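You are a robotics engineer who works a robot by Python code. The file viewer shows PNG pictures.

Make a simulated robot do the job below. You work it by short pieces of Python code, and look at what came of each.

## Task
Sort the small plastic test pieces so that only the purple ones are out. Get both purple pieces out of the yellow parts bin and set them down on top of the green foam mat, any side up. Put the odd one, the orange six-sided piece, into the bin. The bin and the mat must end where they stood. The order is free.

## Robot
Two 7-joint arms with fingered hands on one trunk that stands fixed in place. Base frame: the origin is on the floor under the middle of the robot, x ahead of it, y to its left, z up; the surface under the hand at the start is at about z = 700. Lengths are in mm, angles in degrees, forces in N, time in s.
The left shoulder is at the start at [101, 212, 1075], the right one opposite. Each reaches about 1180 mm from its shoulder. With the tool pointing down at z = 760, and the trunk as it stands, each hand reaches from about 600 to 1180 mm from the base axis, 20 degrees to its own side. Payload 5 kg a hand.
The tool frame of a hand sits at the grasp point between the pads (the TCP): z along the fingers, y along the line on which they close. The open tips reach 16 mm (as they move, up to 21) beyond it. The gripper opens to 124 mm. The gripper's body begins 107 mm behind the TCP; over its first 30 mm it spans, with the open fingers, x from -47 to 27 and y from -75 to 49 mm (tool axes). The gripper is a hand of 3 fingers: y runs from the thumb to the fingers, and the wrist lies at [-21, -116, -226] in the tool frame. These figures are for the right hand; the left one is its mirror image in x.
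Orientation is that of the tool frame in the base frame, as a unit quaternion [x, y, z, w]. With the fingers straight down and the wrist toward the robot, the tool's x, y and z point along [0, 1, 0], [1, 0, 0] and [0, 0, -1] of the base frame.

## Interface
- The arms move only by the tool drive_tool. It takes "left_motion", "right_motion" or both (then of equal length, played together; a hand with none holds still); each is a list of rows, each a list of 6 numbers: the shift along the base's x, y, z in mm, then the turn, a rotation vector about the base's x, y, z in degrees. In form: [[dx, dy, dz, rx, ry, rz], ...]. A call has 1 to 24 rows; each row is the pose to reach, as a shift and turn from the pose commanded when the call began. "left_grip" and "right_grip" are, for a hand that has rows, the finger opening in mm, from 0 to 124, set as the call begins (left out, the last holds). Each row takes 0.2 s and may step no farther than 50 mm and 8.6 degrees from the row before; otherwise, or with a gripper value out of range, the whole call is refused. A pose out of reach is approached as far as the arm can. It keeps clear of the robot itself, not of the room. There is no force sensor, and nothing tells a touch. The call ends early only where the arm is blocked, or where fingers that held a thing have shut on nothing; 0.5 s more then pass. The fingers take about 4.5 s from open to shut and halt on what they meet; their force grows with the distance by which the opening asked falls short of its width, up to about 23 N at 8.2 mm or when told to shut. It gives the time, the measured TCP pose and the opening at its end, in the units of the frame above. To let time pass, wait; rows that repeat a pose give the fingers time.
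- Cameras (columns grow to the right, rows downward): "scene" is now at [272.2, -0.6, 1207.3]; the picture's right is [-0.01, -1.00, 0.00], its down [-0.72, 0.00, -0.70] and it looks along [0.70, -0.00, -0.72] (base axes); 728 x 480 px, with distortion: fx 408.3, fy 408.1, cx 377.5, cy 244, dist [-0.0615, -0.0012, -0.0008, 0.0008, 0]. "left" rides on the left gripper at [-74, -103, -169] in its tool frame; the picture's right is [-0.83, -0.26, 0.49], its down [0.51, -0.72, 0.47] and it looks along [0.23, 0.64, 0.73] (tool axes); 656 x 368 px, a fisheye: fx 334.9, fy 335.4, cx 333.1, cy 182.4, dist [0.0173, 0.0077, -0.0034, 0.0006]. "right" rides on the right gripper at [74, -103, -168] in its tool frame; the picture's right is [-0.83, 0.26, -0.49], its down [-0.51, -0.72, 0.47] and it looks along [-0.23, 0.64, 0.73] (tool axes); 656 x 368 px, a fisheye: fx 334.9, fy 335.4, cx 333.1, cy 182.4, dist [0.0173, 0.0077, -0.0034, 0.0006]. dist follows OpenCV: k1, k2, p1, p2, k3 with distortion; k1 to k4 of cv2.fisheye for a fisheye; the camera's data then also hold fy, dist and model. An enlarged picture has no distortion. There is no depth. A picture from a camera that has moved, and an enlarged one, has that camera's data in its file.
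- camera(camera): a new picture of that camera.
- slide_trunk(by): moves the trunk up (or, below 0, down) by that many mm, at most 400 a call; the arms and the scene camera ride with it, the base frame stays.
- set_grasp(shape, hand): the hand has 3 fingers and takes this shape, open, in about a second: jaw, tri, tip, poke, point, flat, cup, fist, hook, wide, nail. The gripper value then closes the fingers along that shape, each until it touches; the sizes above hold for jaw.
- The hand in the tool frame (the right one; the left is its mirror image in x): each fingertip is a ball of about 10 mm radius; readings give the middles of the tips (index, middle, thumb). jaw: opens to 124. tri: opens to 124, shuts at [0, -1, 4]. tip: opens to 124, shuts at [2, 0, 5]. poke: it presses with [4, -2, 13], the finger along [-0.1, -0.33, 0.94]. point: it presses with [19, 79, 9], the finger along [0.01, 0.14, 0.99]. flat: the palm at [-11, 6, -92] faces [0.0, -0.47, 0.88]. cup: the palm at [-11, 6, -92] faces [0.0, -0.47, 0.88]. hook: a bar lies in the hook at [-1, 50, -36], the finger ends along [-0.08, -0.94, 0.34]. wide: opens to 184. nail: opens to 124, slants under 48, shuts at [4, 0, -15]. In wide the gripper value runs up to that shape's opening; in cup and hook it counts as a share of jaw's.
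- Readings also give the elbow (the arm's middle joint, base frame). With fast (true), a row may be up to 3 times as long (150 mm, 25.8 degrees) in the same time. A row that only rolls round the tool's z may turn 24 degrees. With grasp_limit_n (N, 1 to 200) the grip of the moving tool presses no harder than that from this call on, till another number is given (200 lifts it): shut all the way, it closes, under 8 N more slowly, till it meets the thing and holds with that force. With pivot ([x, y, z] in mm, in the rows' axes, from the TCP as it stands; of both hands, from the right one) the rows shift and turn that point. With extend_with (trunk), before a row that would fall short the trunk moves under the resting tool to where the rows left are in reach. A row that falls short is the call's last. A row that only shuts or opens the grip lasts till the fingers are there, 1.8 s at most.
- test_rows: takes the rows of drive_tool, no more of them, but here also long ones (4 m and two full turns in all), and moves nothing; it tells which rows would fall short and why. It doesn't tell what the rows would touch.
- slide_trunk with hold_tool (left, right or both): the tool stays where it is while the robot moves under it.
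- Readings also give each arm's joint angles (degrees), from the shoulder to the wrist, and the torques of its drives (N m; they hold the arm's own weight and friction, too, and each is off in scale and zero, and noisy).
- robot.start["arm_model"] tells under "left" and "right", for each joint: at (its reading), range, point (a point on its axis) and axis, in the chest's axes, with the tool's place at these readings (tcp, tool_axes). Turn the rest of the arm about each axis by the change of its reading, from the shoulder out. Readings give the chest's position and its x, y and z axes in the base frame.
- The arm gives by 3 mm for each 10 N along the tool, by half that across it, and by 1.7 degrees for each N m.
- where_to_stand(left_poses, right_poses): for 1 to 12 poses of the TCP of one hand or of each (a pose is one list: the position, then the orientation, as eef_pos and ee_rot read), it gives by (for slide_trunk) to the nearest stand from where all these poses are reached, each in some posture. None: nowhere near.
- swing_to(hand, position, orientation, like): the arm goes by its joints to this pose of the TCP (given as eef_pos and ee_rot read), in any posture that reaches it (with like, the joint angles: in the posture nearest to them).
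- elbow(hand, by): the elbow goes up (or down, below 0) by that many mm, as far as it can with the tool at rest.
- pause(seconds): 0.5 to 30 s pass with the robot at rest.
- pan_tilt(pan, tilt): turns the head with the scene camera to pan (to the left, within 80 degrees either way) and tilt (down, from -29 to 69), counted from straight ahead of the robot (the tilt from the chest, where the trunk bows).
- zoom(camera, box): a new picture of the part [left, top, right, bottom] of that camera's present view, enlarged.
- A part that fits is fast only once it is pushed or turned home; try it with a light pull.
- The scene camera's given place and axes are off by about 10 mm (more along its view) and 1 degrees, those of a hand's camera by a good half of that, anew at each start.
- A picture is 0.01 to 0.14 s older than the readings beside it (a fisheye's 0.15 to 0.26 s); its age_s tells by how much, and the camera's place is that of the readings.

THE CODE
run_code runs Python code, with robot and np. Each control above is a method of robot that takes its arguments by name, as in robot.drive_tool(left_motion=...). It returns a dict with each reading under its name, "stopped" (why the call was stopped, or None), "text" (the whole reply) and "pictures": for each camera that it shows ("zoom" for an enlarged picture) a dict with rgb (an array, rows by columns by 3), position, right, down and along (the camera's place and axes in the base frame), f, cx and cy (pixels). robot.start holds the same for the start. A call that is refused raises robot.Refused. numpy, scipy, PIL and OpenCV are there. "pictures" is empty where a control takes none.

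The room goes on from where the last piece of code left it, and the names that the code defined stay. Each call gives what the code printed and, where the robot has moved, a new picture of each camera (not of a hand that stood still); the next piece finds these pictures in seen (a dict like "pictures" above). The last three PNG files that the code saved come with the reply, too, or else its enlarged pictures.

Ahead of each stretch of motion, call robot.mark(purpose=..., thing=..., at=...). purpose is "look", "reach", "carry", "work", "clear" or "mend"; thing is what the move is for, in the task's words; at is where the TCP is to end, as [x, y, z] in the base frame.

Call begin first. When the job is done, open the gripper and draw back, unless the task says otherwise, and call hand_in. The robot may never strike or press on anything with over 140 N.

Request:
begin()

```text
The code runs in /workdir/runs/start0.
clock: 0.0
left_eef_pos: [689.4, 267.3, 1114.1]
left_ee_rot: [0.707, 0.707, -0.001, 0.0]
left_finger_gap: 123.8
left_shape: jaw
left_fingertips: [[-9.0, 71.3, 4.1], [16.0, 71.3, 5.7], [-0.2, -71.5, 2.0]]
left_joint angles: [110.9, 47.8, -31.4, 116.4, 64.8, -115.2, 45.3]
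left_joint torques: [38.9, 3.29, 13.67, 1.61, -0.7, 0.62, 0.3]
left_elbow: [433.0, 550.4, 1013.9]
right_eef_pos: [756.9, -246.2, 1077.2]
right_ee_rot: [0.707, 0.707, 0.0, 0.0]
right_finger_gap: 123.6
right_shape: jaw
right_fingertips: [[9.6, 71.7, 4.2], [-15.8, 71.9, 4.7], [0.3, -71.6, 1.7]]
right_joint angles: [117.4, 49.7, -47.5, 109.6, -115.5, 102.3, -133.8]
right_joint torques: [39.74, 0.92, 13.32, -1.67, -0.87, -0.86, -0.23]
right_elbow: [429.7, -559.1, 1045.9]
trunk travel left (down, up): [-264.0, 300.0]
chest position: [86.1, -0.7, 1087.4]
chest axes: [[0.8017, -0.0002, -0.5978], [0.0002, 1.0, 0.0], [0.5978, -0.0001, 0.8017]]
head pan, tilt: [-0.4, 45.9]
at 0 s; pictures: scene, right, left
```

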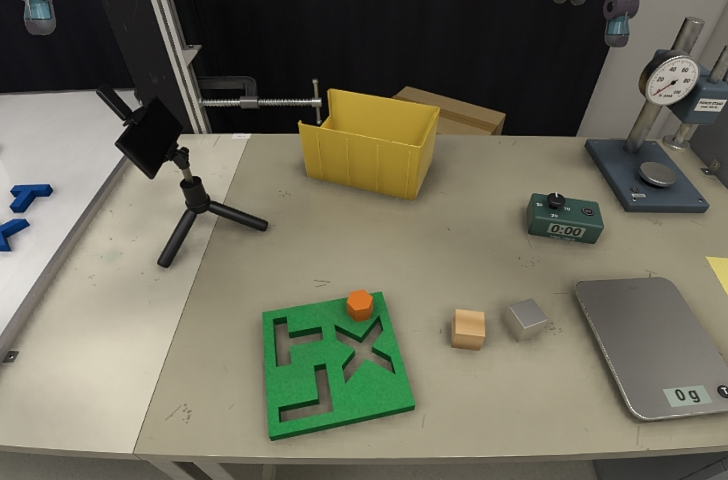

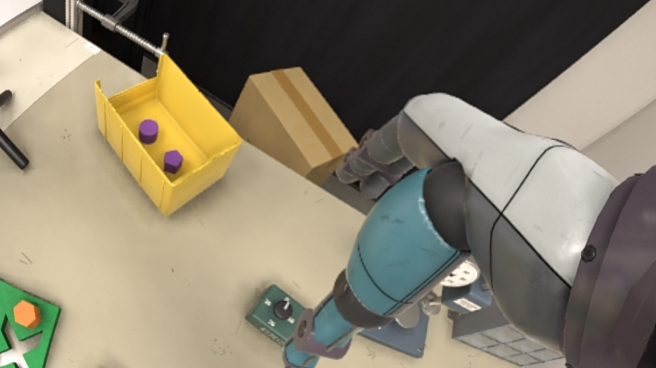

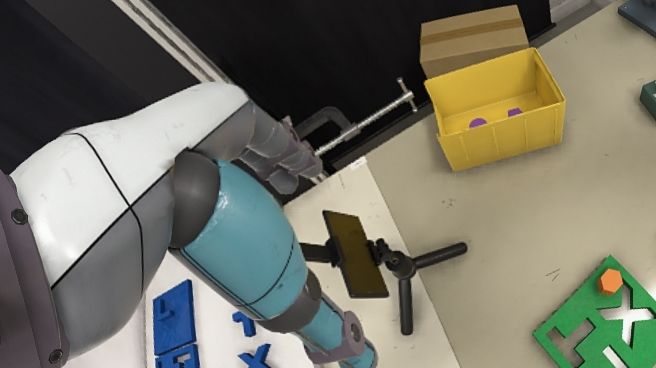

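```python
from PIL import Image
import cv2
s=robot.start
print(s.keys())
for k,v in s['pictures'].items():
    print(k,{a:b for a,b in v.items() if a!='rgb'})
print(s['arm_model'])
z1=robot.zoom(camera='right',box=[70,30,270,230])
z2=robot.zoom(camera='scene',box=[240,270,440,450])
z3=robot.zoom(camera='left',box=[400,20,590,190])
for z in (z1,z2,z3):
    print({a:(b if a!='rgb' else b.shape) for a,b in z['pictures']['zoom'].items()})
```

```text
dict_keys(['stopped', 'text', 'clock', 'left_eef_pos', 'left_ee_rot', 'left_finger_gap', 'left_shape', 'left_fingertips', 'left_joint angles', 'left_joint torques', 'left_elbow', 'right_eef_pos', 'right_ee_rot', 'right_finger_gap', 'right_shape', 'right_fingertips', 'right_joint angles', 'right_joint torques', 'right_elbow', 'trunk travel left (down, up)', 'chest position', 'chest axes', 'head pan, tilt', 'pictures', 'arm_model'])
scene {'position': array([ 2.7220e+02, -6.0000e-01,  1.2073e+03]), 'right': array([-0.0065, -1.    ,  0.    ]), 'down': array([-0.7177,  0.0047, -0.6963]), 'along': array([ 0.6963, -0.0046, -0.7178]), 'f': 408.3, 'cx': 377.5, 'cy': 244.0, 'fy': 408.1, 'dist': array([-0.0615, -0.0012, -0.0008,  0.0008,  0.    ]), 'model': 'radial', 'age_s': 0.043}
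right {'position': array([ 655.4, -173.1, 1247.9]), 'right': array([ 0.2613, -0.8299,  0.493 ]), 'down': array([-0.7217, -0.5071, -0.4712]), 'along': array([ 0.641 , -0.2327, -0.7314]), 'f': 334.9, 'cx': 333.1, 'cy': 182.4, 'fy': 335.4, 'dist': array([ 0.0173,  0.0077, -0.0034,  0.0006]), 'model': 'fisheye', 'age_s': 0.203}
left {'position': array([ 586.7,  192.2, 1281.7]), 'right': array([-0.2632, -0.8309, -0.4903]), 'down': array([-0.7222,  0.5066, -0.471 ]), 'along': array([ 0.6397,  0.23  , -0.7334]), 'f': 334.9, 'cx': 333.1, 'cy': 182.4, 'fy': 335.4, 'dist': array([ 0.0173,  0.0077, -0.0034,  0.0006]), 'model': 'fisheye', 'age_s': 0.187}
{'left': {'at': [110.93, 47.84, -31.36, 116.44, 64.8, -115.17, 45.25], 'range': [[-66.0, 170.0], [-23.0, 147.0], [-147.0, 147.0], [2.0, 144.0], [-164.0, 164.0], [-115.0, 115.0], [-172.0, 172.0]], 'point': [[20.0, 127.9, 0.0], [20.0, 211.7, 0.0], [110.0, 318.1, 34.4], [321.9, 553.8, 148.3], [310.5, 481.2, 274.2], [241.6, 288.2, 493.6], [294.3, 288.2, 478.2]], 'axis': [[0.0, -1.0, 0.0], [-0.3572, 0.0, 0.934], [-0.6269, -0.7413, -0.2397], [0.7772, -0.5731, -0.26], [0.2295, 0.6429, -0.7308], [-0.1992, -0.7039, -0.6818], [-0.9599, 0.0, 0.2805]], 'slides': [False, False, False, False, False, False, False], 'tcp': [469.2, 266.8, 382.1], 'tool_axes': [[0.0001, 1.0, 0.0001], [0.8016, -0.0002, 0.5978], [0.5978, 0.0001, -0.8016]]}, 'right': {'at': [117.36, 49.7, -47.47, 109.64, -115.54, 102.31, -133.79], 'range': [[-66.0, 170.0], [-23.0, 147.0], [-147.0, 147.0], [2.0, 144.0], [-164.0, 164.0], [-115.0, 115.0], [-172.0, 172.0]], 'point': [[20.0, -128.0, 0.0], [20.0, -211.7, 0.0], [102.4, -321.2, 42.7], [301.6, -559.5, 173.0], [321.1, -479.8, 293.6], [316.4, -268.1, 506.5], [369.2, -268.1, 491.1]], 'axis': [[0.0, -1.0, 0.0], [0.4596, 0.0, -0.8881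], [0.5745, -0.7626, 0.2973], [-0.7965, -0.4372, 0.4176], [-0.0155, 0.7053, 0.7088], [-0.2019, 0.692, -0.6931], [0.9601, -0.0001, -0.2797]], 'slides': [False, False, False, False, False, False, False], 'tcp': [544.1, -246.7, 395.1], 'tool_axes': [[0.0001, 1.0, 0.0], [0.8012, -0.0001, 0.5984], [0.5984, 0.0, -0.8012]]}}
{'position': array([ 655.4, -173.1, 1247.9]), 'right': array([ 0.2613, -0.8299,  0.493 ]), 'down': array([-0.7217, -0.5071, -0.4712]), 'along': array([ 0.641 , -0.2327, -0.7314]), 'f': 743.8, 'cx': 798.4, 'cy': 492.3, 'age_s': 0.203, 'rgb': (656, 656, 3)}
{'position': array([ 2.7220e+02, -6.0000e-01,  1.2073e+03]), 'right': array([-0.0065, -1.    ,  0.    ]), 'down': array([-0.7177,  0.0047, -0.6963]), 'along': array([ 0.6963, -0.0046, -0.7178]), 'f': 1053.4, 'cx': 464.1, 'cy': -67.2, 'age_s': 0.043, 'rgb': (479, 728, 3)}
{'position': array([ 586.7,  192.2, 1281.7]), 'right': array([-0.2632, -0.8309, -0.4903]), 'down': array([-0.7222,  0.5066, -0.471 ]), 'along': array([ 0.6397,  0.23  , -0.7334]), 'f': 776.1, 'cx': -157.3, 'cy': 573.5, 'age_s': 0.187, 'rgb': (656, 656, 3)}
at 0 s; pictures: 002_zoom.png, 003_zoom.png, 004_zoom.png
```

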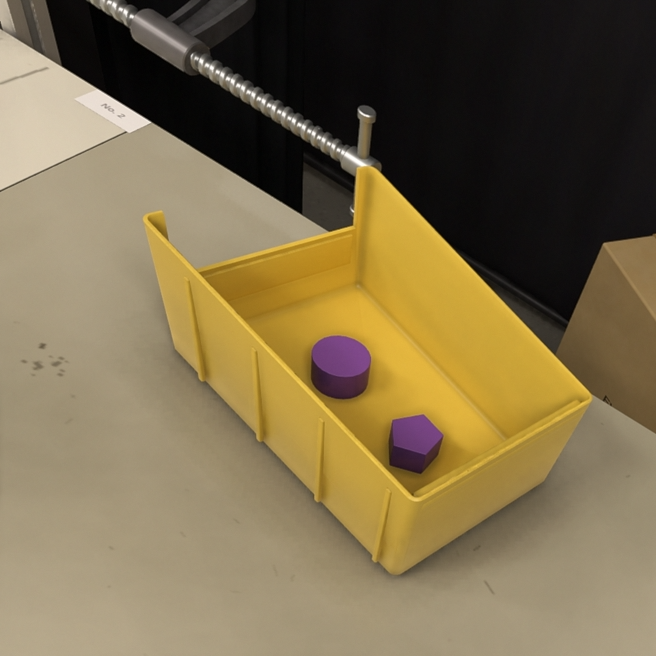

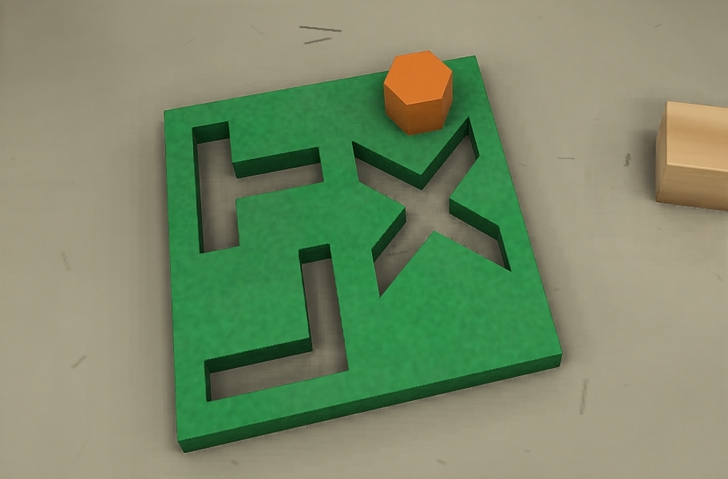

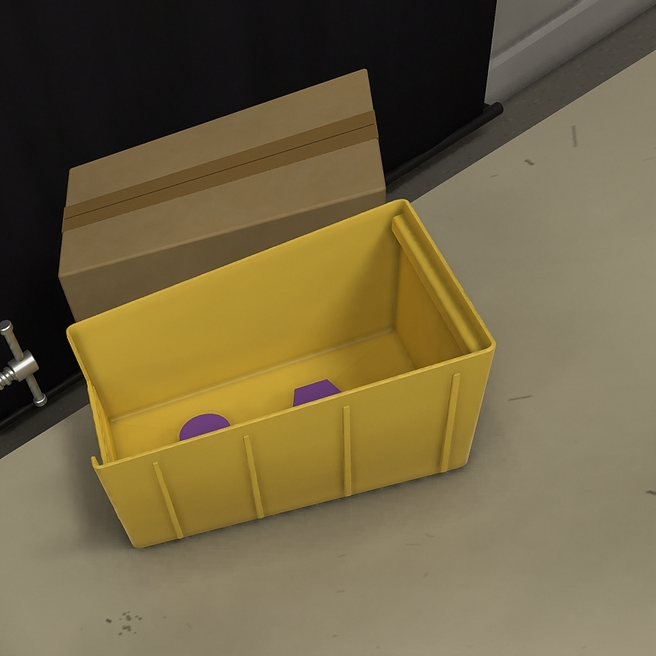

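```python
R1=z1['pictures']['zoom'];S1=z2['pictures']['zoom'];L1=z3['pictures']['zoom']
S2=robot.zoom(camera='scene',box=[270,70,470,210])['pictures']['zoom']
L2=robot.zoom(camera='left',box=[520,240,656,368])['pictures']['zoom']
R2=robot.zoom(camera='right',box=[0,268,100,368])['pictures']['zoom']
def ray(p,u,v):
    K=np.array([[p['f'],0,p['cx']],[0,p.get('fy',p['f']),p['cy']],[0,0,1]])
    pt=np.array([[[u,v]]],float)
    if p.get('model')=='fisheye':
        x,y=cv2.fisheye.undistortPoints(pt,K,np.array(p['dist']))[0,0]
    elif 'dist' in p:
        x,y=cv2.undistortPoints(pt,K,np.array(p['dist']))[0,0]
    else:
        x,y=(u-p['cx'])/p['f'],(v-p['cy'])/p['f']
    d=np.array(p['right'])*x+np.array(p['down'])*y+np.array(p['along'])
    return np.array(p['position'],float),d/np.linalg.norm(d)
def onz(p,u,v,z):
    o,d=ray(p,u,v);return o+d*(z-o[2])/d[2]
def tri(*obs):
    A=np.zeros((3,3));b=np.zeros(3);rs=[ray(*o) for o in obs]
    for o,d in rs:
        M=np.eye(3)-np.outer(d,d);A+=M;b+=M@o
    X=np.linalg.solve(A,b)
    return X.round(1),[round(float(np.linalg.norm(np.cross(X-o,d))),1) for o,d in rs]
def proj(p,X):
    X=np.atleast_2d(np.array(X,float))-p['position']
    c=np.stack([X@p['right'],X@p['down'],X@p['along']],1)
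    K=np.array([[p['f'],0,p['cx']],[0,p.get('fy',p['f']),p['cy']],[0,0,1]])
    if p.get('model')=='fisheye':
        return cv2.fisheye.projectPoints(c[:,None,:],np.zeros(3),np.zeros(3),K,np.array(p['dist']))[0][:,0]
    return cv2.projectPoints(c,np.zeros(3),np.zeros(3),K,np.array(p.get('dist',np.zeros(5))))[0][:,0]
```

```text
at 0 s; pictures: 005_zoom.png, 006_zoom.png, 007_zoom.png
```

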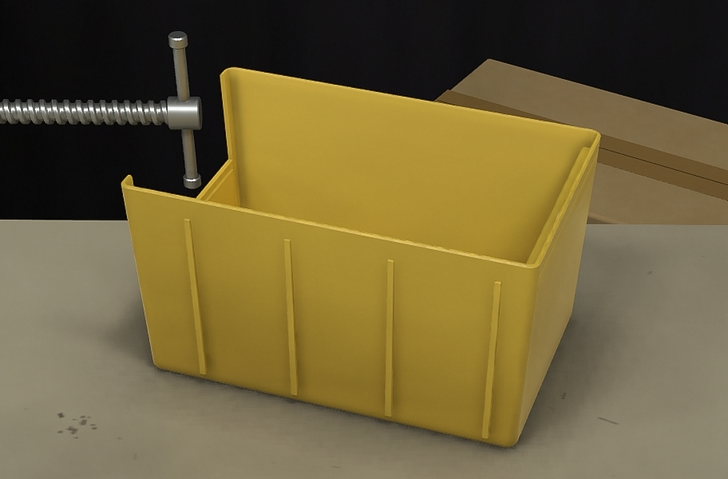

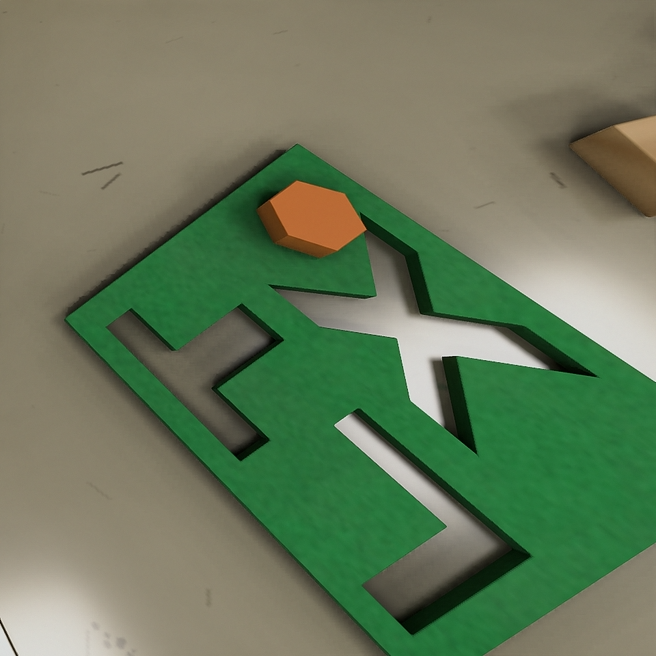

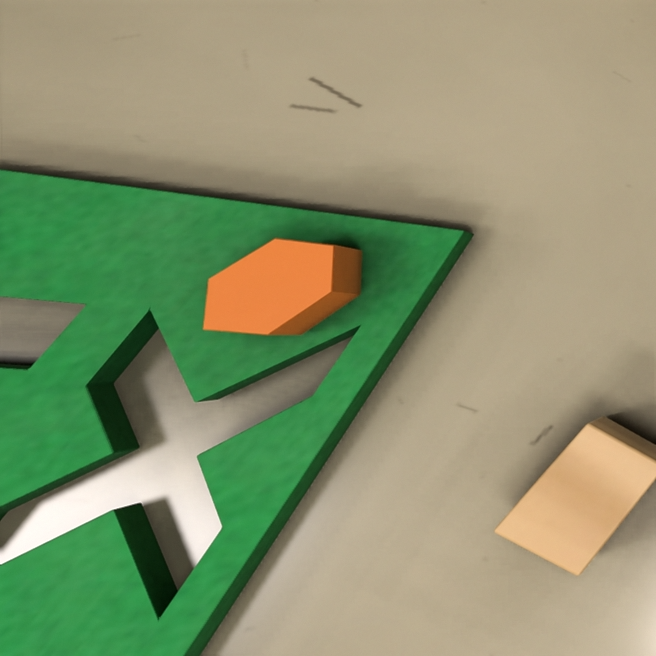

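```python
pts={
'matFR':[(S1,475,56),(L2,297,144),(R2,464,231)],
'matFL':[(S1,164,110),(L2,66,319)],
'orange':[(S1,418,77),(L2,318,216),(R2,269,286)],
'Xv':[(S1,421,175),(L2,376,297),(R2,197,401)],
'Xtl':[(S1,352,141),(L2,270,286),(R2,151,309)],
'Xbr':[(S1,511,271),(L2,598,377),(R2,159,619)],
'Lbr':[(S1,349,370),(L2,532,556)],
'scr1':[(S1,301,27),(L2,82,174),(R2,311,79)],
'scr2':[(S1,341,30),(L2,123,163),(R2,361,106)],
'binNR':[(S2,536,266),(R1,415,501),(L1,494,347)],
'binFR':[(S2,598,132),(R1,590,397),(L1,405,200)],
'binFL':[(S2,228,69),(R1,366,167),(L1,69,329)],
'binNL':[(S2,124,184),(R1,146,219),(L1,98,467)],
'binNRb':[(S2,513,446),(R1,395,574),(L1,466,466)],
'binNLb':[(S2,157,367),(R1,176,349),(L1,137,547)],
'clampT':[(S2,178,37),(R1,367,111),(L1,6,326)],
'scr3':[(S2,608,420),(R1,490,587),(L1,520,398)],
'rib1':[(S2,187,220),(R1,187,279),(L1,155,463)],
'rib4':[(S2,498,283),(R1,388,490),(L1,457,375)],
'cyl':[(R1,341,356),(L1,205,432)],
}
for k,o in pts.items(): print(k,*tri(*o))
```

```text
matFR [648.9 -17.3 715.2] [7.8, 3.9, 4.6]
matFL [604.9 156.7 729.8] [4.2, 4.2]
orange [611.5  14.4 745.8] [7.5, 4.4, 4.6]
Xv [570.3  12.8 714.9] [7.6, 4.6, 4.5]
Xtl [590.9  50.6 715.7] [7.8, 5.0, 5.0]
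Xbr [515.9 -32.9 716.2] [7.4, 4.8, 3.9]
Lbr [465.4  46.4 726.7] [4.7, 4.7]
scr1 [683.2  89.3 698.5] [8.2, 3.6, 5.5]
scr2 [679.8  64.  699.7] [8.5, 4.0, 5.7]
binNR [871.9 -85.7 823.5] [7.4, 6.7, 1.7]
binFR [1005.8 -132.2  825.7] [7.9, 8.3, 1.8]
binFL [1084.5   84.8  823.1] [10.4, 9.9, 0.8]
binNL [950.5 131.  821.3] [10.6, 8.7, 2.2]
binNRb [875.1 -82.7 703. ] [8.0, 6.6, 1.6]
binNLb [951.1 127.8 699.7] [10.2, 8.7, 1.7]
clampT [1139.8  121.   817.5] [11.5, 10.0, 1.7]
scr3 [ 900.3 -140.6  702.1] [8.4, 7.4, 2.1]
rib1 [936.4  97.1 808.8] [9.7, 8.1, 1.8]
rib4 [875.7 -67.8 811. ] [7.8, 6.6, 1.8]
cyl [997.2  32.8 723. ] [2.3, 2.3]
at 0 s; pictures: none, as the robot has not moved
```

```python
from scipy.optimize import least_squares
from scipy.spatial.transform import Rotation as Rot
for p in (S1,S2): p['cam']='scene'
for p in (L1,L2): p['cam']='left'
for p in (R1,R2): p['cam']='right'
cams=['scene','left','right']
corr={c:np.zeros(6) for c in cams}
def fix(p,c=None):
    c=corr[p['cam']] if c is None else c
    M=np.stack([p['right'],p['down'],p['along']],1)
    U,_,Vt=np.linalg.svd(M);M=U@Vt
    q=dict(p);q['position']=np.array(p['position'])+M@c[:3]
    M2=M@Rot.from_rotvec(np.radians(c[3:])).as_matrix()
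    q['right'],q['down'],q['along']=M2.T
    return q
planes={'mat':['matFR','matFL','Xv','Xtl','Xbr','Lbr'],'table':['scr1','scr2','scr3'],'rim':['binNR','binFR','binFL','binNL']}
def BA(pts,planes,verbose=True,zprior=4):
    names=list(pts);pl=list(planes)
    x0=np.concatenate([np.concatenate([corr[c] for c in cams])]+[tri(*[(fix(p),u,v) for p,u,v in pts[n]])[0] for n in names]+[np.zeros(len(pl))])
    for i,k in enumerate(pl): x0[18+3*len(names)+i]=np.mean([x0[18+3*names.index(n)+2] for n in planes[k]])
    obs=[]
    for i,n in enumerate(names):
        for p,u,v in pts[n]:
            q=fix(p,np.zeros(6));o,d=ray(q,u,v);M=np.stack([q['right'],q['down'],q['along']],1)
            obs.append((i,cams.index(p['cam']),o,M,M.T@d))
    def res(x):
        r=[]
        C=x[:18].reshape(3,6);X=x[18:18+3*len(names)].reshape(-1,3);Z=x[18+3*len(names):]
        Rs=[Rot.from_rotvec(np.radians(c[3:])).as_matrix() for c in C]
        for i,ci,o,M,dc in obs:
            w=X[i]-(o+M@C[ci,:3]);d=M@Rs[ci]@dc
            r+=list(np.cross(w,d)/(0.4+0.0012*np.linalg.norm(w)))
        r+=list(C[0]/[8,8,12,.8,.8,.8])+list(C[1]/[4,4,6,.45,.45,.45])+list(C[2]/[4,4,6,.45,.45,.45])
        for j,k in enumerate(pl):
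            r+=[(X[names.index(n),2]-Z[j])/0.5 for n in planes[k]]
            if k=='table': r.append((Z[j]-700)/zprior)
        return np.array(r)
    sol=least_squares(res,x0,loss='soft_l1');x=sol.x
    for i,c in enumerate(cams): corr[c]=x[6*i:6*i+6]
    P={n:x[18+3*i:21+3*i] for i,n in enumerate(names)}
    if verbose:
        print('cost',sol.cost,{c:corr[c].round(2) for c in cams},dict(zip(pl,x[-len(pl):].round(1))))
        for n in names: print(n,P[n].round(1),tri(*[(fix(p),u,v) for p,u,v in pts[n]])[1])
    return P,dict(zip(pl,x[-len(pl):]))
P,Z=BA(pts,planes)
for z in (720,725,730,735):
    print(z,'cyl',onz(fix(R1),341,356,z).round(1),'dia',np.linalg.norm(onz(fix(R1),311,357,z)-onz(fix(R1),371,355,z)).round(1))
    print('  pent',[onz(fix(R1),u,v,z).round(1)[:2] for u,v in [(392,420),(424,414),(443,435),(425,456),(392,446)]])
```

```text
cost 6.317900237581634 {'scene': array([ 2.44, -3.44,  2.53, -0.62,  0.59, -0.27]), 'left': array([0.79, 0.82, 3.25, 0.12, 0.17, 0.43]), 'right': array([ 0.35, -0.67, -7.73,  0.37, -0.12, -0.31])} {'mat': np.float64(715.7), 'table': np.float64(699.3), 'rim': np.float64(822.8)}
matFR [645.8 -18.6 715.6] [0.2, 0.3, 0.1]
matFL [607.9 154.1 715.7] [0.0, 0.0]
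orange [608.5  13.3 746.2] [0.1, 0.2, 0.3]
Xv [567.4  11.5 715.6] [0.1, 0.1, 0.2]
Xtl [588.1  49.2 715.7] [0.2, 0.6, 0.8]
Xbr [513.  -34.2 715.7] [0.2, 0.4, 0.4]
Lbr [465.3  42.8 715.7] [0.0, 0.0]
scr1 [680.   87.7 699.3] [0.5, 0.4, 0.4]
scr2 [676.9  62.5 699.3] [0.0, 0.3, 0.3]
binNR [869.  -86.8 822.7] [0.1, 0.5, 0.4]
binFR [1004.7 -133.9  822.9] [0.2, 0.1, 0.1]
binFL [1079.4   82.9  822.9] [0.2, 0.5, 0.5]
binNL [945.  128.8 822.8] [0.6, 0.4, 0.5]
binNRb [873.  -84.4 700.6] [0.4, 0.6, 0.8]
binNLb [946.6 125.6 700.4] [0.3, 0.7, 0.9]
clampT [1132.4  118.4  818.9] [0.1, 0.8, 0.8]
scr3 [ 898.5 -142.8  699.3] [0.5, 0.5, 0.2]
rib1 [931.6  95.3 809.7] [0.0, 0.0, 0.0]
rib4 [873.1 -68.9 809.7] [0.1, 0.0, 0.1]
cyl [988.3  35.3 733.3] [0.4, 0.4]
720 cyl [996.5  40.5 720. ] dia 39.6
  pent [array([969.7, -17.5]), array([988.3, -31.5]), array([980.3, -52.1]), array([956.6, -52.1]), array([950.5, -30. ])]
725 cyl [993.3  38.5 725. ] dia 39.2
  pent [array([966.8, -19. ]), array([985.1, -32.8]), array([977.2, -53.2]), array([953.8, -53.2]), array([947.7, -31.3])]
730 cyl [990.   36.5 730. ] dia 38.8
  pent [array([963.8, -20.4]), array([982. , -34.1]), array([974.1, -54.3]), array([950.9, -54.4]), array([944.9, -32.7])]
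735 cyl [986.8  34.6 735. ] dia 38.4
  pent [array([960.8, -21.8]), array([978.8, -35.4]), array([971. , -55.4]), array([948. , -55.5]), array([942.1, -34. ])]
at 0 s; pictures: none, as the robot has not moved
```

```python
R3=robot.zoom(camera='right',box=[125,110,195,180])['pictures']['zoom'];R3['cam']='right'
L3=robot.zoom(camera='left',box=[460,85,530,155])['pictures']['zoom'];L3['cam']='left'
S3=robot.zoom(camera='scene',box=[320,280,400,335])['pictures']['zoom'];S3['cam']='scene'
```

```text
at 0 s; pictures: 008_zoom.png, 009_zoom.png, 010_zoom.png
```

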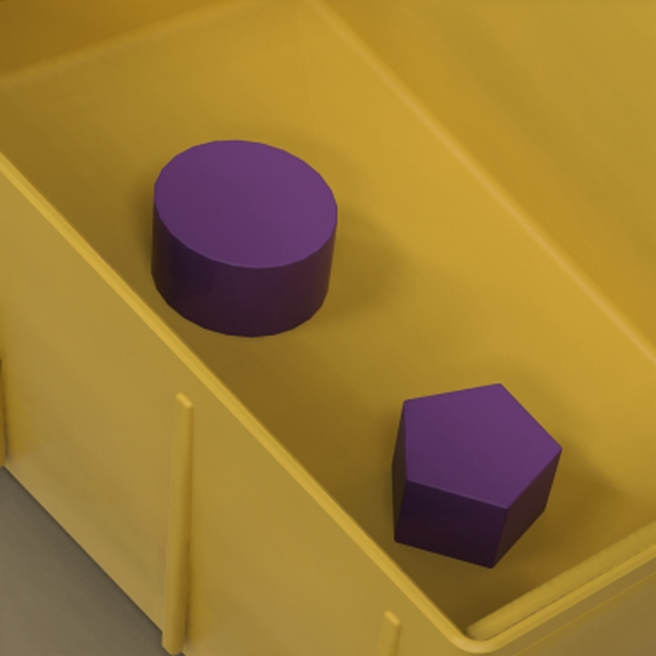

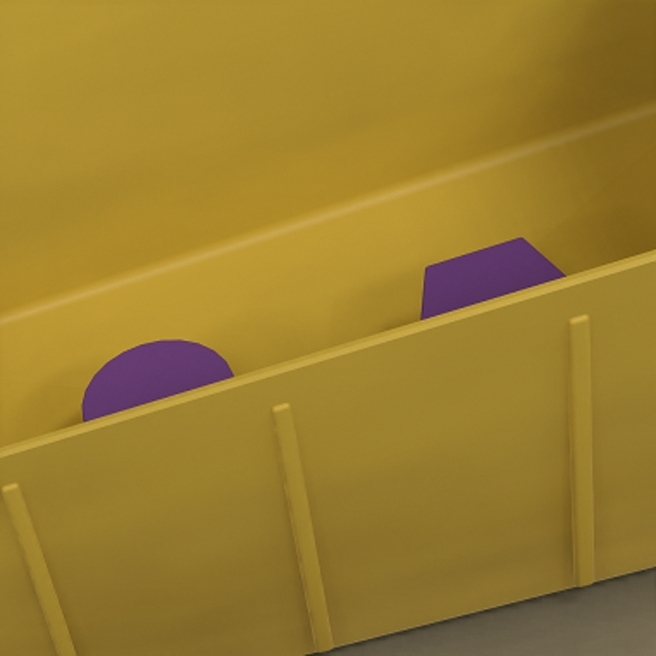

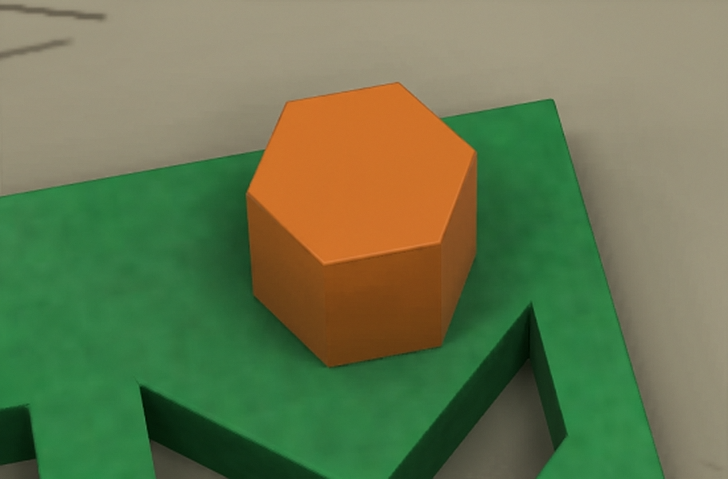

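```python
print(tri((fix(R3),501,384),(fix(L3),427,267)),tri((fix(R3),562,449),(fix(L3),522,237)))
zt=732
pent=np.array([onz(fix(R3),u,v,zt) for u,v in [(404,401),(501,384),(562,449),(507,508),(407,479)]])
print(pent.round(1),pent.mean(0))
for zb in (700,702,704): print(zb,[onz(fix(R3),u,v,zb).round(1) for u,v in [(493,568),(396,541)]])
def normals(poly):
    c=poly.mean(0)
    for i in range(len(poly)):
        m=(poly[i]+poly[(i+1)%len(poly)])/2-c
        print('  face',np.degrees(np.arctan2(m[1],m[0])).round(1),np.linalg.norm(m).round(1),'vertex r',np.linalg.norm(poly[i]-c).round(1))
normals(pent)
cy=np.array([onz(fix(R3),u,v,zt) for u,v in [(155,195),(235,140),(337,212),(255,267),(180,243),(310,167),(180,155),(315,253)]])
def circ(q):
    A=np.c_[2*q[:,:2],np.ones(len(q))];s=np.linalg.lstsq(A,(q[:,:2]**2).sum(1),rcond=None)[0];return s[:2],np.sqrt(s[2]+s[:2]@s[:2])
print(circ(cy))
hexa=np.array([onz(fix(S3),u,v,746) for u,v in [(287,101),(399,82),(476,152),(441,243),(325,264),(247,192)]])
print(hexa.round(1),hexa.mean(0));normals(hexa)
# bin frame
bu=(P['binNL']-P['binNR'])+(P['binFL']-P['binFR']);bu[2]=0;bu/=np.linalg.norm(bu);bv=np.array([bu[1],-bu[0],0])
print('bin dir',np.degrees(np.arctan2(bu[1],bu[0])))
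b0=(P['binNR']+P['binFR'])/2;b0[2]=0
def inbin(X): X=np.array(X)-b0;return np.stack([X@bu,X@bv,X[...,2]],-1).round(1)
for n in P:
    if n.startswith('bin') or n.startswith('rib') or n=='clampT': print(n,inbin(P[n]))
print('pent',inbin(pent.mean(0)),'cyl',inbin(np.r_[circ(cy)[0],zt]))
print('low wall far',tri((fix(R1),355,228),(fix(S2),230,160),(fix(L1),88,385)),inbin(tri((fix(R1),355,228),(fix(S2),230,160),(fix(L1),88,385))[0]))
print('ledge',inbin(tri((fix(R1),577,402),(fix(S2),583,149),(fix(L1),394,218))[0]))
print('floor corner',inbin(onz(fix(R1),357,285,702)),inbin(onz(fix(L1),393,330,702)))
def ortho(p,z,x0,x1,y0,y1,sc=3,name='top.png'):
    xs=np.arange(x1,x0,-1/sc);ys=np.arange(y1,y0,-1/sc)
    X,Y=np.meshgrid(xs,ys,indexing='ij')
    uv=proj(fix(p),np.stack([X.ravel(),Y.ravel(),np.full(X.size,z)],1)).reshape(*X.shape,2).astype(np.float32)
    im=cv2.remap(np.ascontiguousarray(p['rgb']),uv[...,0],uv[...,1],cv2.INTER_LINEAR)
    for x in range(int(np.ceil(x0/20))*20,int(x1),20):
        r=int((x1-x)*sc);cv2.line(im,(0,r),(im.shape[1],r),(255,255,255),1);cv2.putText(im,str(x),(0,r-2),0,.4,(255,255,0))
    for y in range(int(np.ceil(y0/20))*20,int(y1),20):
        c=int((y1-y)*sc);cv2.line(im,(c,0),(c,im.shape[0]),(255,255,255),1);cv2.putText(im,str(y),(c+2,10),0,.4,(255,255,0))
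    Image.fromarray(im).save(name);return im
ortho(S1,715.7,420,670,-80,180);
```

```text
(array([981. , -34.6, 731.6]), [0.3, 0.3]) (array([973.6, -55.2, 731.7]), [0.5, 0.5])
[[962.8 -21.2 732. ]
 [980.3 -34.8 732. ]
 [972.8 -55.3 732. ]
 [951.1 -54.6 732. ]
 [945.  -33.6 732. ]] [962.41482946 -39.92133326 732.        ]
700 [array([952.9, -54.2, 700. ]), array([946.6, -33. , 700. ])]
702 [array([951.8, -54.6, 702. ]), array([945.5, -33.5, 702. ])]
704 [array([950.7, -55.1, 704. ]), array([944.4, -34. , 704. ])]
  face 52.4 15.0 vertex r 18.7
  face -20.0 15.1 vertex r 18.6
  face -91.6 15.1 vertex r 18.6
  face -163.7 15.0 vertex r 18.5
  face 124.3 15.1 vertex r 18.6
(array([989.01881421,  35.30929777]), np.float64(18.69949348120747))
[[ 6.225e+02  2.560e+01  7.460e+02]
 [ 6.263e+02  7.400e+00  7.460e+02]
 [ 6.123e+02 -5.100e+00  7.460e+02]
 [ 5.947e+02  4.000e-01  7.460e+02]
 [ 5.908e+02  1.850e+01  7.460e+02]
 [ 6.046e+02  3.130e+01  7.460e+02]] [608.53844797  13.02385136 746.        ]
  face 12.3 16.2 vertex r 18.8
  face -47.8 16.0 vertex r 18.6
  face -108.1 16.2 vertex r 18.5
  face -167.3 16.1 vertex r 18.7
  face 132.3 16.1 vertex r 18.5
  face 72.1 16.2 vertex r 18.7
bin dir 70.78296078309933
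binNR [-1.000e-01 -7.180e+01  8.227e+02]
binFR [1.000e-01 7.180e+01 8.229e+02]
binFL [229.4  71.  822.9]
binNL [228.5 -71.  822.8]
binNRb [  3.4 -68.8 700.6]
binNLb [226.  -68.4 700.4]
clampT [280.3 109.4 818.9]
rib1 [192.5 -72.6 809.7]
rib4 [ 18.2 -73.8 809.7]
pent [ 74.9   1.  732. ] cyl [154.7   1.3 732. ]
low wall far (array([1074.1,   85.7,  764.5]), [0.8, 1.4, 2.0]) [230.3  65.1 764.5]
ledge [  6.5  68.9 812.7]
floor corner [226.3  68.9 702. ] [  4.6  69.1 702. ]
at 0 s; pictures: top.png
```

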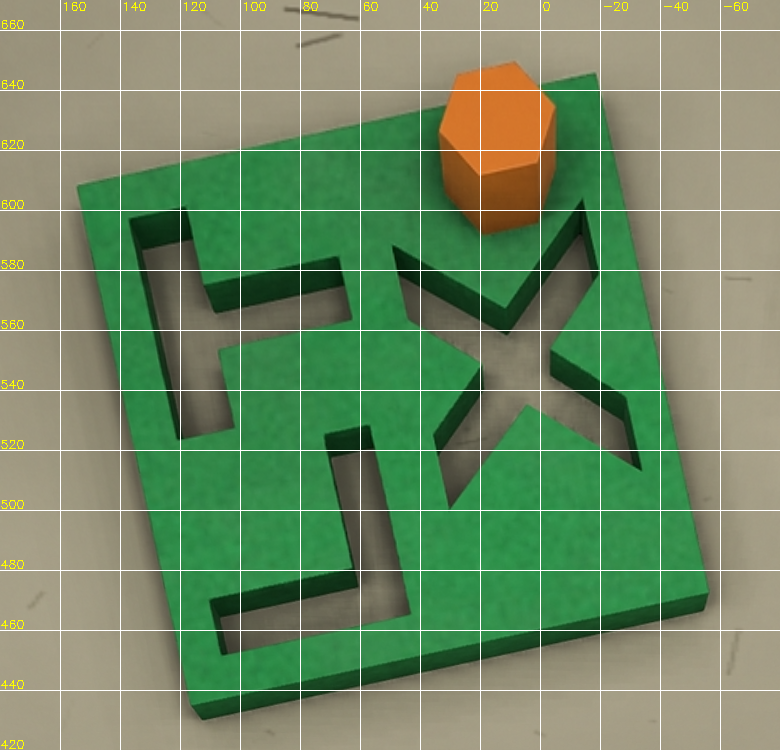

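```python
R0=Rot.from_matrix(np.array([[0,1,0],[1,0,0],[0,0,-1.]]).T)
def ori(yaw,lean=0,side=0):
    # lean>0: the hand's body leans toward tool +y
    return Rot.from_euler('z',yaw,degrees=True)*Rot.from_euler('y',lean,degrees=True)*Rot.from_euler('x',side,degrees=True)*R0
cmd={'p':np.array(s['right_eef_pos'],float),'R':Rot.from_quat(s['right_ee_rot'])}
def row(p,R): return [float(a) for a in np.r_[np.array(p)-cmd['p'],(R*cmd['R'].inv()).as_rotvec(degrees=True)]]
seq=[([989,35,860],ori(68)),([989,35,719],ori(68)),([989,35,860],ori(68)),([800,15,860],ori(70)),([490,-8,790],ori(72)),([490,-8,733],ori(72)),([490,-8,790],ori(72)),([608,13,790],ori(72)),([608,13,733],ori(72)),([750,20,860],ori(72)),([992,45,860],ori(72)),([992,45,719],ori(72)),([980,10,780],ori(80)),([962,-40,719],ori(88,7)),([962,-40,860],ori(88,7)),([608,13,860],ori(88,7)),([608,13,733],ori(88,7))]
r=robot.test_rows(right_motion=[row(*a) for a in seq]);print(r['text'])
```

```text
right hand would fall short: row 1, 2, 3, 4, 5, 10, 11, 12, 13, 14, 15, 16, 17 (row 1: joint 7 at its end (1 is at the shoulder); short by 168.0 mm and 27.0 degrees; another posture of the arm reaches the last pose; with extend_with the robot looks for a place from which the rows are in reach)
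right fingertips at the last pose, as now bent (base frame): [[602.0, 83.0, 722.0], [627.0, 83.0, 721.0], [606.0, -59.0, 741.0]]
at 0 s; pictures: scene
```

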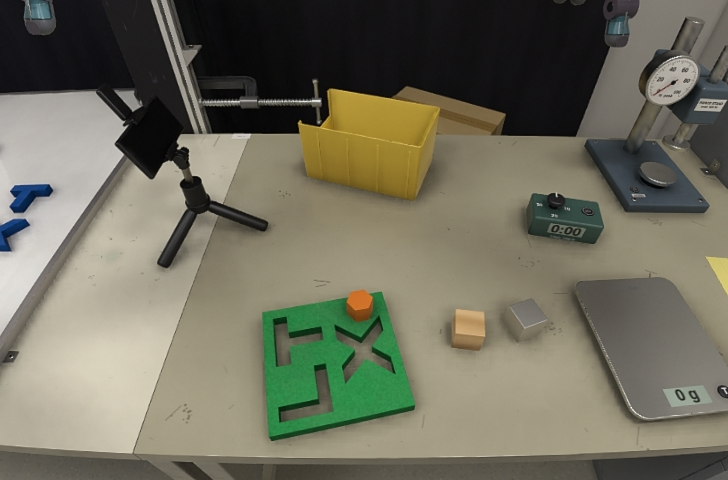

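```python
AM=s['arm_model'];chest_p=np.array(s['chest position']);chest_M=np.array(s['chest axes']).T
def rodr(a,t):
    K=np.array([[0,-a[2],a[1]],[a[2],0,-a[0]],[-a[1],a[0],0]]);return np.eye(3)+np.sin(t)*K+(1-np.cos(t))*K@K
def fk(h,q,cp=None,cM=None):
    cp=chest_p if cp is None else cp;cM=chest_M if cM is None else cM
    m=AM[h];Rr=np.eye(3);t=np.zeros(3);J=[]
    for i in range(7):
        a=np.array(m['axis'][i]);a/=np.linalg.norm(a);p=np.array(m['point'][i])
        J.append(cp+cM@(Rr@p+t))
        Ri=rodr(a,np.radians(q[i]-m['at'][i]));t=t+Rr@(p-Ri@p);Rr=Rr@Ri
    return cp+cM@(Rr@np.array(m['tcp'])+t),cM@Rr@np.array(m['tool_axes']).T,np.array(J)
def ik(h,p,R,q0,w=0.02):
    lo,hi=np.array(AM[h]['range']).T;Rm=R.as_matrix();q0=np.clip(q0,lo+.01,hi-.01)
    def f(q):
        a,B,_=fk(h,q);return np.r_[a-p,5*Rot.from_matrix(B@Rm.T).as_rotvec(degrees=True),w*(q-q0)]
    so=least_squares(f,q0,bounds=(lo,hi),max_nfev=60);return so.x,np.linalg.norm(so.fun[:6])
np.set_printoptions(suppress=True,linewidth=160)
for h in ('right','left'):
    print(h,fk(h,AM[h]['at'])[0],fk(h,AM[h]['at'])[2].round())
    for p in ([989,35,719],[962,-40,719],[608,13,733],[490,-8,733]):
        for yaw in ((-20,0,16,30,45,60,72,88) if h=='right' else (16,-20,-56,-80,-109,-128)):
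            q,e=ik(h,np.array(p),ori(yaw),np.array(AM[h]['at']))
            print(h,p,yaw,q.round(),round(e,1),'elbow',fk(h,q)[2][3].round())
```

```text
right [ 758.44641 -247.54833 1078.88869] [[ 102. -129. 1075.]
 [ 102. -212. 1075.]
 [ 194. -322. 1060.]
 [ 431. -560. 1046.]
 [ 519. -481. 1131.]
 [ 642. -269. 1304.]
 [ 676. -269. 1260.]]
right [989, 35, 719] -20 [ 107.    9.  -70.   62. -150.   81. -110.] 0.0 elbow [ 556. -254.  924.]
right [989, 35, 719] 0 [ 105.   13.  -68.   65. -144.   71. -130.] 0.0 elbow [ 548. -286.  916.]
right [989, 35, 719] 16 [ 105.   15.  -66.   65. -136.   64. -149.] 0.0 elbow [ 544. -301.  912.]
right [989, 35, 719] 30 [ 104.   15.  -63.   62. -126.   60. -168.] 0.0 elbow [ 543. -303.  910.]
right [989, 35, 719] 45 [ 126.   18. -108.   64.  -90.   36. -172.] 27.4 elbow [ 568. -327. 1061.]
right [989, 35, 719] 60 [ 133.   18. -120.   71.  -90.   25. -172.] 80.0 elbow [ 566. -331. 1106.]
right [989, 35, 719] 72 [ 139.   15. -133.   76.  -90.   13. -172.] 118.6 elbow [ 565. -313. 1154.]
right [989, 35, 719] 88 [ 131.    3. -147.   34. -164.  -58.  -97.] 50.8 elbow [ 582. -216. 1077.]
right [962, -40, 719] -20 [ 104.   19.  -68.   74. -150.   83. -111.] 0.0 elbow [ 535. -334.  907.]
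right [962, -40, 719] 0 [ 102.   22.  -66.   76. -143.   73. -130.] 0.0 elbow [ 524. -362.  902.]
right [962, -40, 719] 16 [ 102.   24.  -64.   75. -134.   65. -149.] 0.0 elbow [ 518. -375.  900.]
right [962, -40, 719] 30 [ 101.   24.  -61.   72. -125.   62. -168.] 0.0 elbow [ 517. -376.  898.]
right [962, -40, 719] 45 [ 129.   26. -111.   73.  -90.   34. -172.] 26.4 elbow [ 546. -395. 1078.]
right [962, -40, 719] 60 [ 137.   25. -125.   79.  -90.   22. -172.] 78.9 elbow [ 546. -386. 1132.]
right [962, -40, 719] 72 [ 144.   19. -141.   83.  -90.    6. -172.] 115.9 elbow [ 547. -350. 1189.]
right [962, -40, 719] 88 [ 134.   11. -147.   45. -164.  -55. -102.] 52.4 elbow [ 576. -281. 1108.]
right [608, 13, 733] -20 [  98.   27.  -78.  127. -149.  115.  -78.] 0.0 elbow [ 493. -402.  873.]
right [608, 13, 733] 0 [  91.   32.  -71.  130. -152.  104. -101.] 0.0 elbow [ 456. -434.  840.]
right [608, 13, 733] 16 [  91.   36.  -69.  130. -148.   92. -116.] 0.0 elbow [ 441. -464.  847.]
right [608, 13, 733] 30 [  91.   39.  -68.  130. -142.   82. -130.] 0.0 elbow [ 429. -485.  854.]
right [608, 13, 733] 45 [  91.   41.  -66.  128. -133.   73. -146.] 0.0 elbow [ 422. -499.  862.]
right [608, 13, 733] 60 [  91.   41.  -65.  124. -121.   68. -165.] 0.0 elbow [ 419. -504.  865.]
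right [608, 13, 733] 72 [ 120.   44.  -98.  121. -106.   45. -172.] 0.1 elbow [ 465. -522. 1028.]
right [608, 13, 733] 88 [ 159.   22. -147.  121.  -96.    2. -172.] 32.3 elbow [ 500. -373. 1289.]
right [490, -8, 733] -20 [ 114.   28.  -99.  142. -137.  115.  -51.] 0.0 elbow [ 530. -403.  972.]
right [490, -8, 733] 0 [  87.   33.  -74.  144. -156.  114.  -94.] 5.1 elbow [ 433. -441.  813.]
right [490, -8, 733] 16 [  90.   38.  -76.  144. -151.   99. -106.] 10.9 elbow [ 427. -482.  847.]
right [490, -8, 733] 30 [  91.   43.  -75.  144. -146.   87. -119.] 7.8 elbow [ 410. -514.  864.]
right [490, -8, 733] 45 [  86.   46.  -69.  143. -139.   78. -137.] 0.0 elbow [ 382. -534.  855.]
right [490, -8, 733] 60 [  87.   48.  -68.  141. -128.   70. -155.] 0.0 elbow [ 377. -546.  868.]
right [490, -8, 733] 72 [  88.   48.  -66.  138. -119.   67. -170.] 0.0 elbow [ 377. -548.  870.]
right [490, -8, 733] 88 [ 154.   35. -139.  133. -102.   15. -172.] 0.1 elbow [ 475. -469. 1235.]
left [ 690.73038  265.96795 1113.24181] [[ 102.  127. 1075.]
 [ 102.  211. 1075.]
 [ 195.  317. 1049.]
 [ 433.  553. 1014.]
 [ 499.  480. 1122.]
 [ 575.  287. 1339.]
 [ 608.  287. 1295.]]
left [989, 35, 719] 16 [101.  15. -59.  68.  26. -81.  59.] 0.0 elbow [533. 302. 885.]
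left [989, 35, 719] -20 [ 98.  18. -53.  68.  43. -66.  18.] 0.0 elbow [521. 333. 875.]
left [989, 35, 719] -56 [ 99.  14. -44.  54.  65. -70. -33.] 0.0 elbow [532. 300. 883.]
left [989, 35, 719] -80 [105.   7. -38.  35.  71. -80. -66.] 0.0 elbow [557. 244. 926.]
left [989, 35, 719] -109 [ 117.   -1.  -62.    9.   97.  -89. -102.] 25.3 elbow [ 576.  175. 1010.]
left [989, 35, 719] -128 [ 118.   -2.  -69.    9.  100.  -95. -118.] 49.4 elbow [ 576.  164. 1014.]
left [962, -40, 719] 16 [101.  10. -62.  69.  24. -84.  64.] 0.0 elbow [538. 263. 883.]
left [962, -40, 719] -20 [ 98.  14. -56.  71.  40. -68.  25.] 0.0 elbow [526. 301. 870.]
left [962, -40, 719] -56 [ 99.  11. -48.  59.  62. -69. -25.] 0.0 elbow [532. 279. 873.]
left [962, -40, 719] -80 [102.   5. -41.  44.  70. -79. -58.] 0.0 elbow [549. 230. 902.]
left [962, -40, 719] -109 [116.  -5. -56.   9.  91. -88. -98.] 12.0 elbow [ 571.  136. 1008.]
left [962, -40, 719] -128 [ 117.   -6.  -66.    9.   98.  -94. -113.] 37.3 elbow [ 570.  126. 1012.]
left [608, 13, 733] 16 [  89.   30.  -68.  130.   24. -115.   89.] 0.0 elbow [450. 420. 819.]
left [608, 13, 733] -20 [ 81.  37. -58. 132.  32. -91.  52.] 0.0 elbow [397. 472. 802.]
left [608, 13, 733] -56 [ 80.  40. -52. 126.  55. -76.  12.] 0.0 elbow [381. 497. 810.]
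left [608, 13, 733] -80 [ 79.  37. -47. 120.  71. -79. -17.] 0.0 elbow [386. 477. 795.]
left [608, 13, 733] -109 [ 79.  30. -43. 111.  84. -93. -46.] 0.0 elbow [409. 426. 776.]
left [608, 13, 733] -128 [  81.   25.  -43.  105.   88. -104.  -62.] 0.0 elbow [428. 392. 774.]
left [490, -8, 733] 16 [ 111.   27.  -97.  141.   41. -115.  124.] 0.0 elbow [528. 395. 955.]
left [490, -8, 733] -20 [  78.   34.  -64.  144.   25. -102.   61.] 5.5 elbow [388. 452. 775.]
left [490, -8, 733] -56 [ 77.  42. -57. 141.  47. -80.  25.] 0.0 elbow [362. 506. 800.]
left [490, -8, 733] -80 [ 77.  41. -53. 135.  65. -77.  -3.] 0.0 elbow [363. 502. 797.]
left [490, -8, 733] -109 [ 75.  34. -48. 127.  81. -88. -34.] 0.0 elbow [378. 457. 769.]
left [490, -8, 733] -128 [ 76.  29. -47. 122.  88. -98. -50.] 0.0 elbow [394. 419. 757.]
at 0 s; pictures: none, as the robot has not moved
```

```python
S0=dict(s['pictures']['scene'],cam='scene');L0=dict(s['pictures']['left'],cam='left');R00=dict(s['pictures']['right'],cam='right')
S4=robot.zoom(camera='scene',box=[70,60,290,280])['pictures']['zoom'];S4['cam']='scene'
L4=robot.zoom(camera='left',box=[290,180,480,350])['pictures']['zoom'];L4['cam']='left'
cmd={'p':np.array(s['left_eef_pos'],float),'R':Rot.from_quat(s['left_ee_rot'])}
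seq=[([989,35,860],ori(-80)),([989,35,719],ori(-80)),([989,35,860],ori(-80)),([800,15,860],ori(-75)),([490,-8,790],ori(-70)),([490,-8,733],ori(-70)),([490,-8,790],ori(-70)),([608,13,790],ori(-48)),([608,13,733],ori(-48)),([750,20,860],ori(-60)),([992,45,860],ori(-80)),([992,45,719],ori(-80)),([980,10,780],ori(-72)),([962,-40,719],ori(-65)),([962,-40,860],ori(-65)),([608,13,860],ori(-60)),([608,13,733],ori(-60))]
r=robot.test_rows(left_motion=[row(*a) for a in seq]);print(r['text'])
q=np.array(AM['left']['at'])
for p,R in seq:
    q,e=ik('left',np.array(p),R,q);J=fk('left',q)[2];print(p,q.round(),round(e,1),J[3].round(),J[5].round())
```

```text
every row is in reach
left fingertips at the last pose, as now bent (base frame): [[636.0, -53.0, 728.0], [658.0, -41.0, 727.0], [572.0, 75.0, 730.0]]
[989, 35, 860] [112.   8. -37.  40.  72. -88. -59.] 0.0 [571. 255. 984.] [ 990.  153. 1085.]
[989, 35, 719] [105.   7. -38.  35.  71. -80. -66.] 0.0 [557. 245. 926.] [990. 153. 944.]
[989, 35, 860] [112.   8. -37.  40.  72. -88. -59.] 0.0 [571. 255. 984.] [ 990.  153. 1085.]
[800, 15, 860] [ 93.  20. -35.  92.  70. -93. -26.] 0.0 [496. 359. 845.] [ 791.  132. 1085.]
[490, -8, 790] [ 68.  28. -36. 140.  58. -97.   3.] 0.0 [352. 418. 722.] [ 471.  108. 1015.]
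[490, -8, 733] [ 62.  30. -38. 138.  53. -91.  -1.] 0.0 [310. 433. 704.] [470. 108. 958.]
[490, -8, 790] [ 68.  28. -36. 140.  59. -97.   3.] 0.0 [352. 419. 723.] [ 470.  108. 1015.]
[608, 13, 790] [ 71.  27. -34. 129.  47. -96.  12.] 0.0 [374. 408. 733.] [ 546.  113. 1015.]
[608, 13, 733] [ 66.  28. -36. 128.  43. -90.  10.] 0.0 [339. 418. 713.] [546. 113. 958.]
[750, 20, 860] [ 86.  22. -31. 106.  60. -96.  -8.] 0.0 [465. 371. 805.] [ 711.  131. 1085.]
[992, 45, 860] [112.   7. -31.  39.  66. -91. -61.] 0.0 [571. 247. 980.] [ 993.  163. 1085.]
[992, 45, 719] [105.   5. -32.  34.  66. -82. -68.] 0.0 [557. 238. 924.] [993. 163. 944.]
[980, 10, 780] [102.   7. -32.  48.  62. -83. -50.] 0.0 [550. 248. 907.] [ 965.  127. 1005.]
[962, -40, 719] [ 96.   5. -34.  54.  56. -77. -40.] 0.0 [529. 234. 857.] [932.  74. 944.]
[962, -40, 860] [104.   5. -32.  57.  58. -86. -34.] 0.0 [555. 236. 919.] [ 932.   74. 1085.]
[608, 13, 860] [  76.   21.  -27.  127.   58. -106.    2.] 0.0 [416. 364. 746.] [ 569.  124. 1085.]
[608, 13, 733] [ 64.  24. -30. 125.  50. -93.  -6.] 0.0 [333. 391. 695.] [569. 124. 958.]
at 0 s; pictures: scene, 013_zoom.png, 014_zoom.png
```

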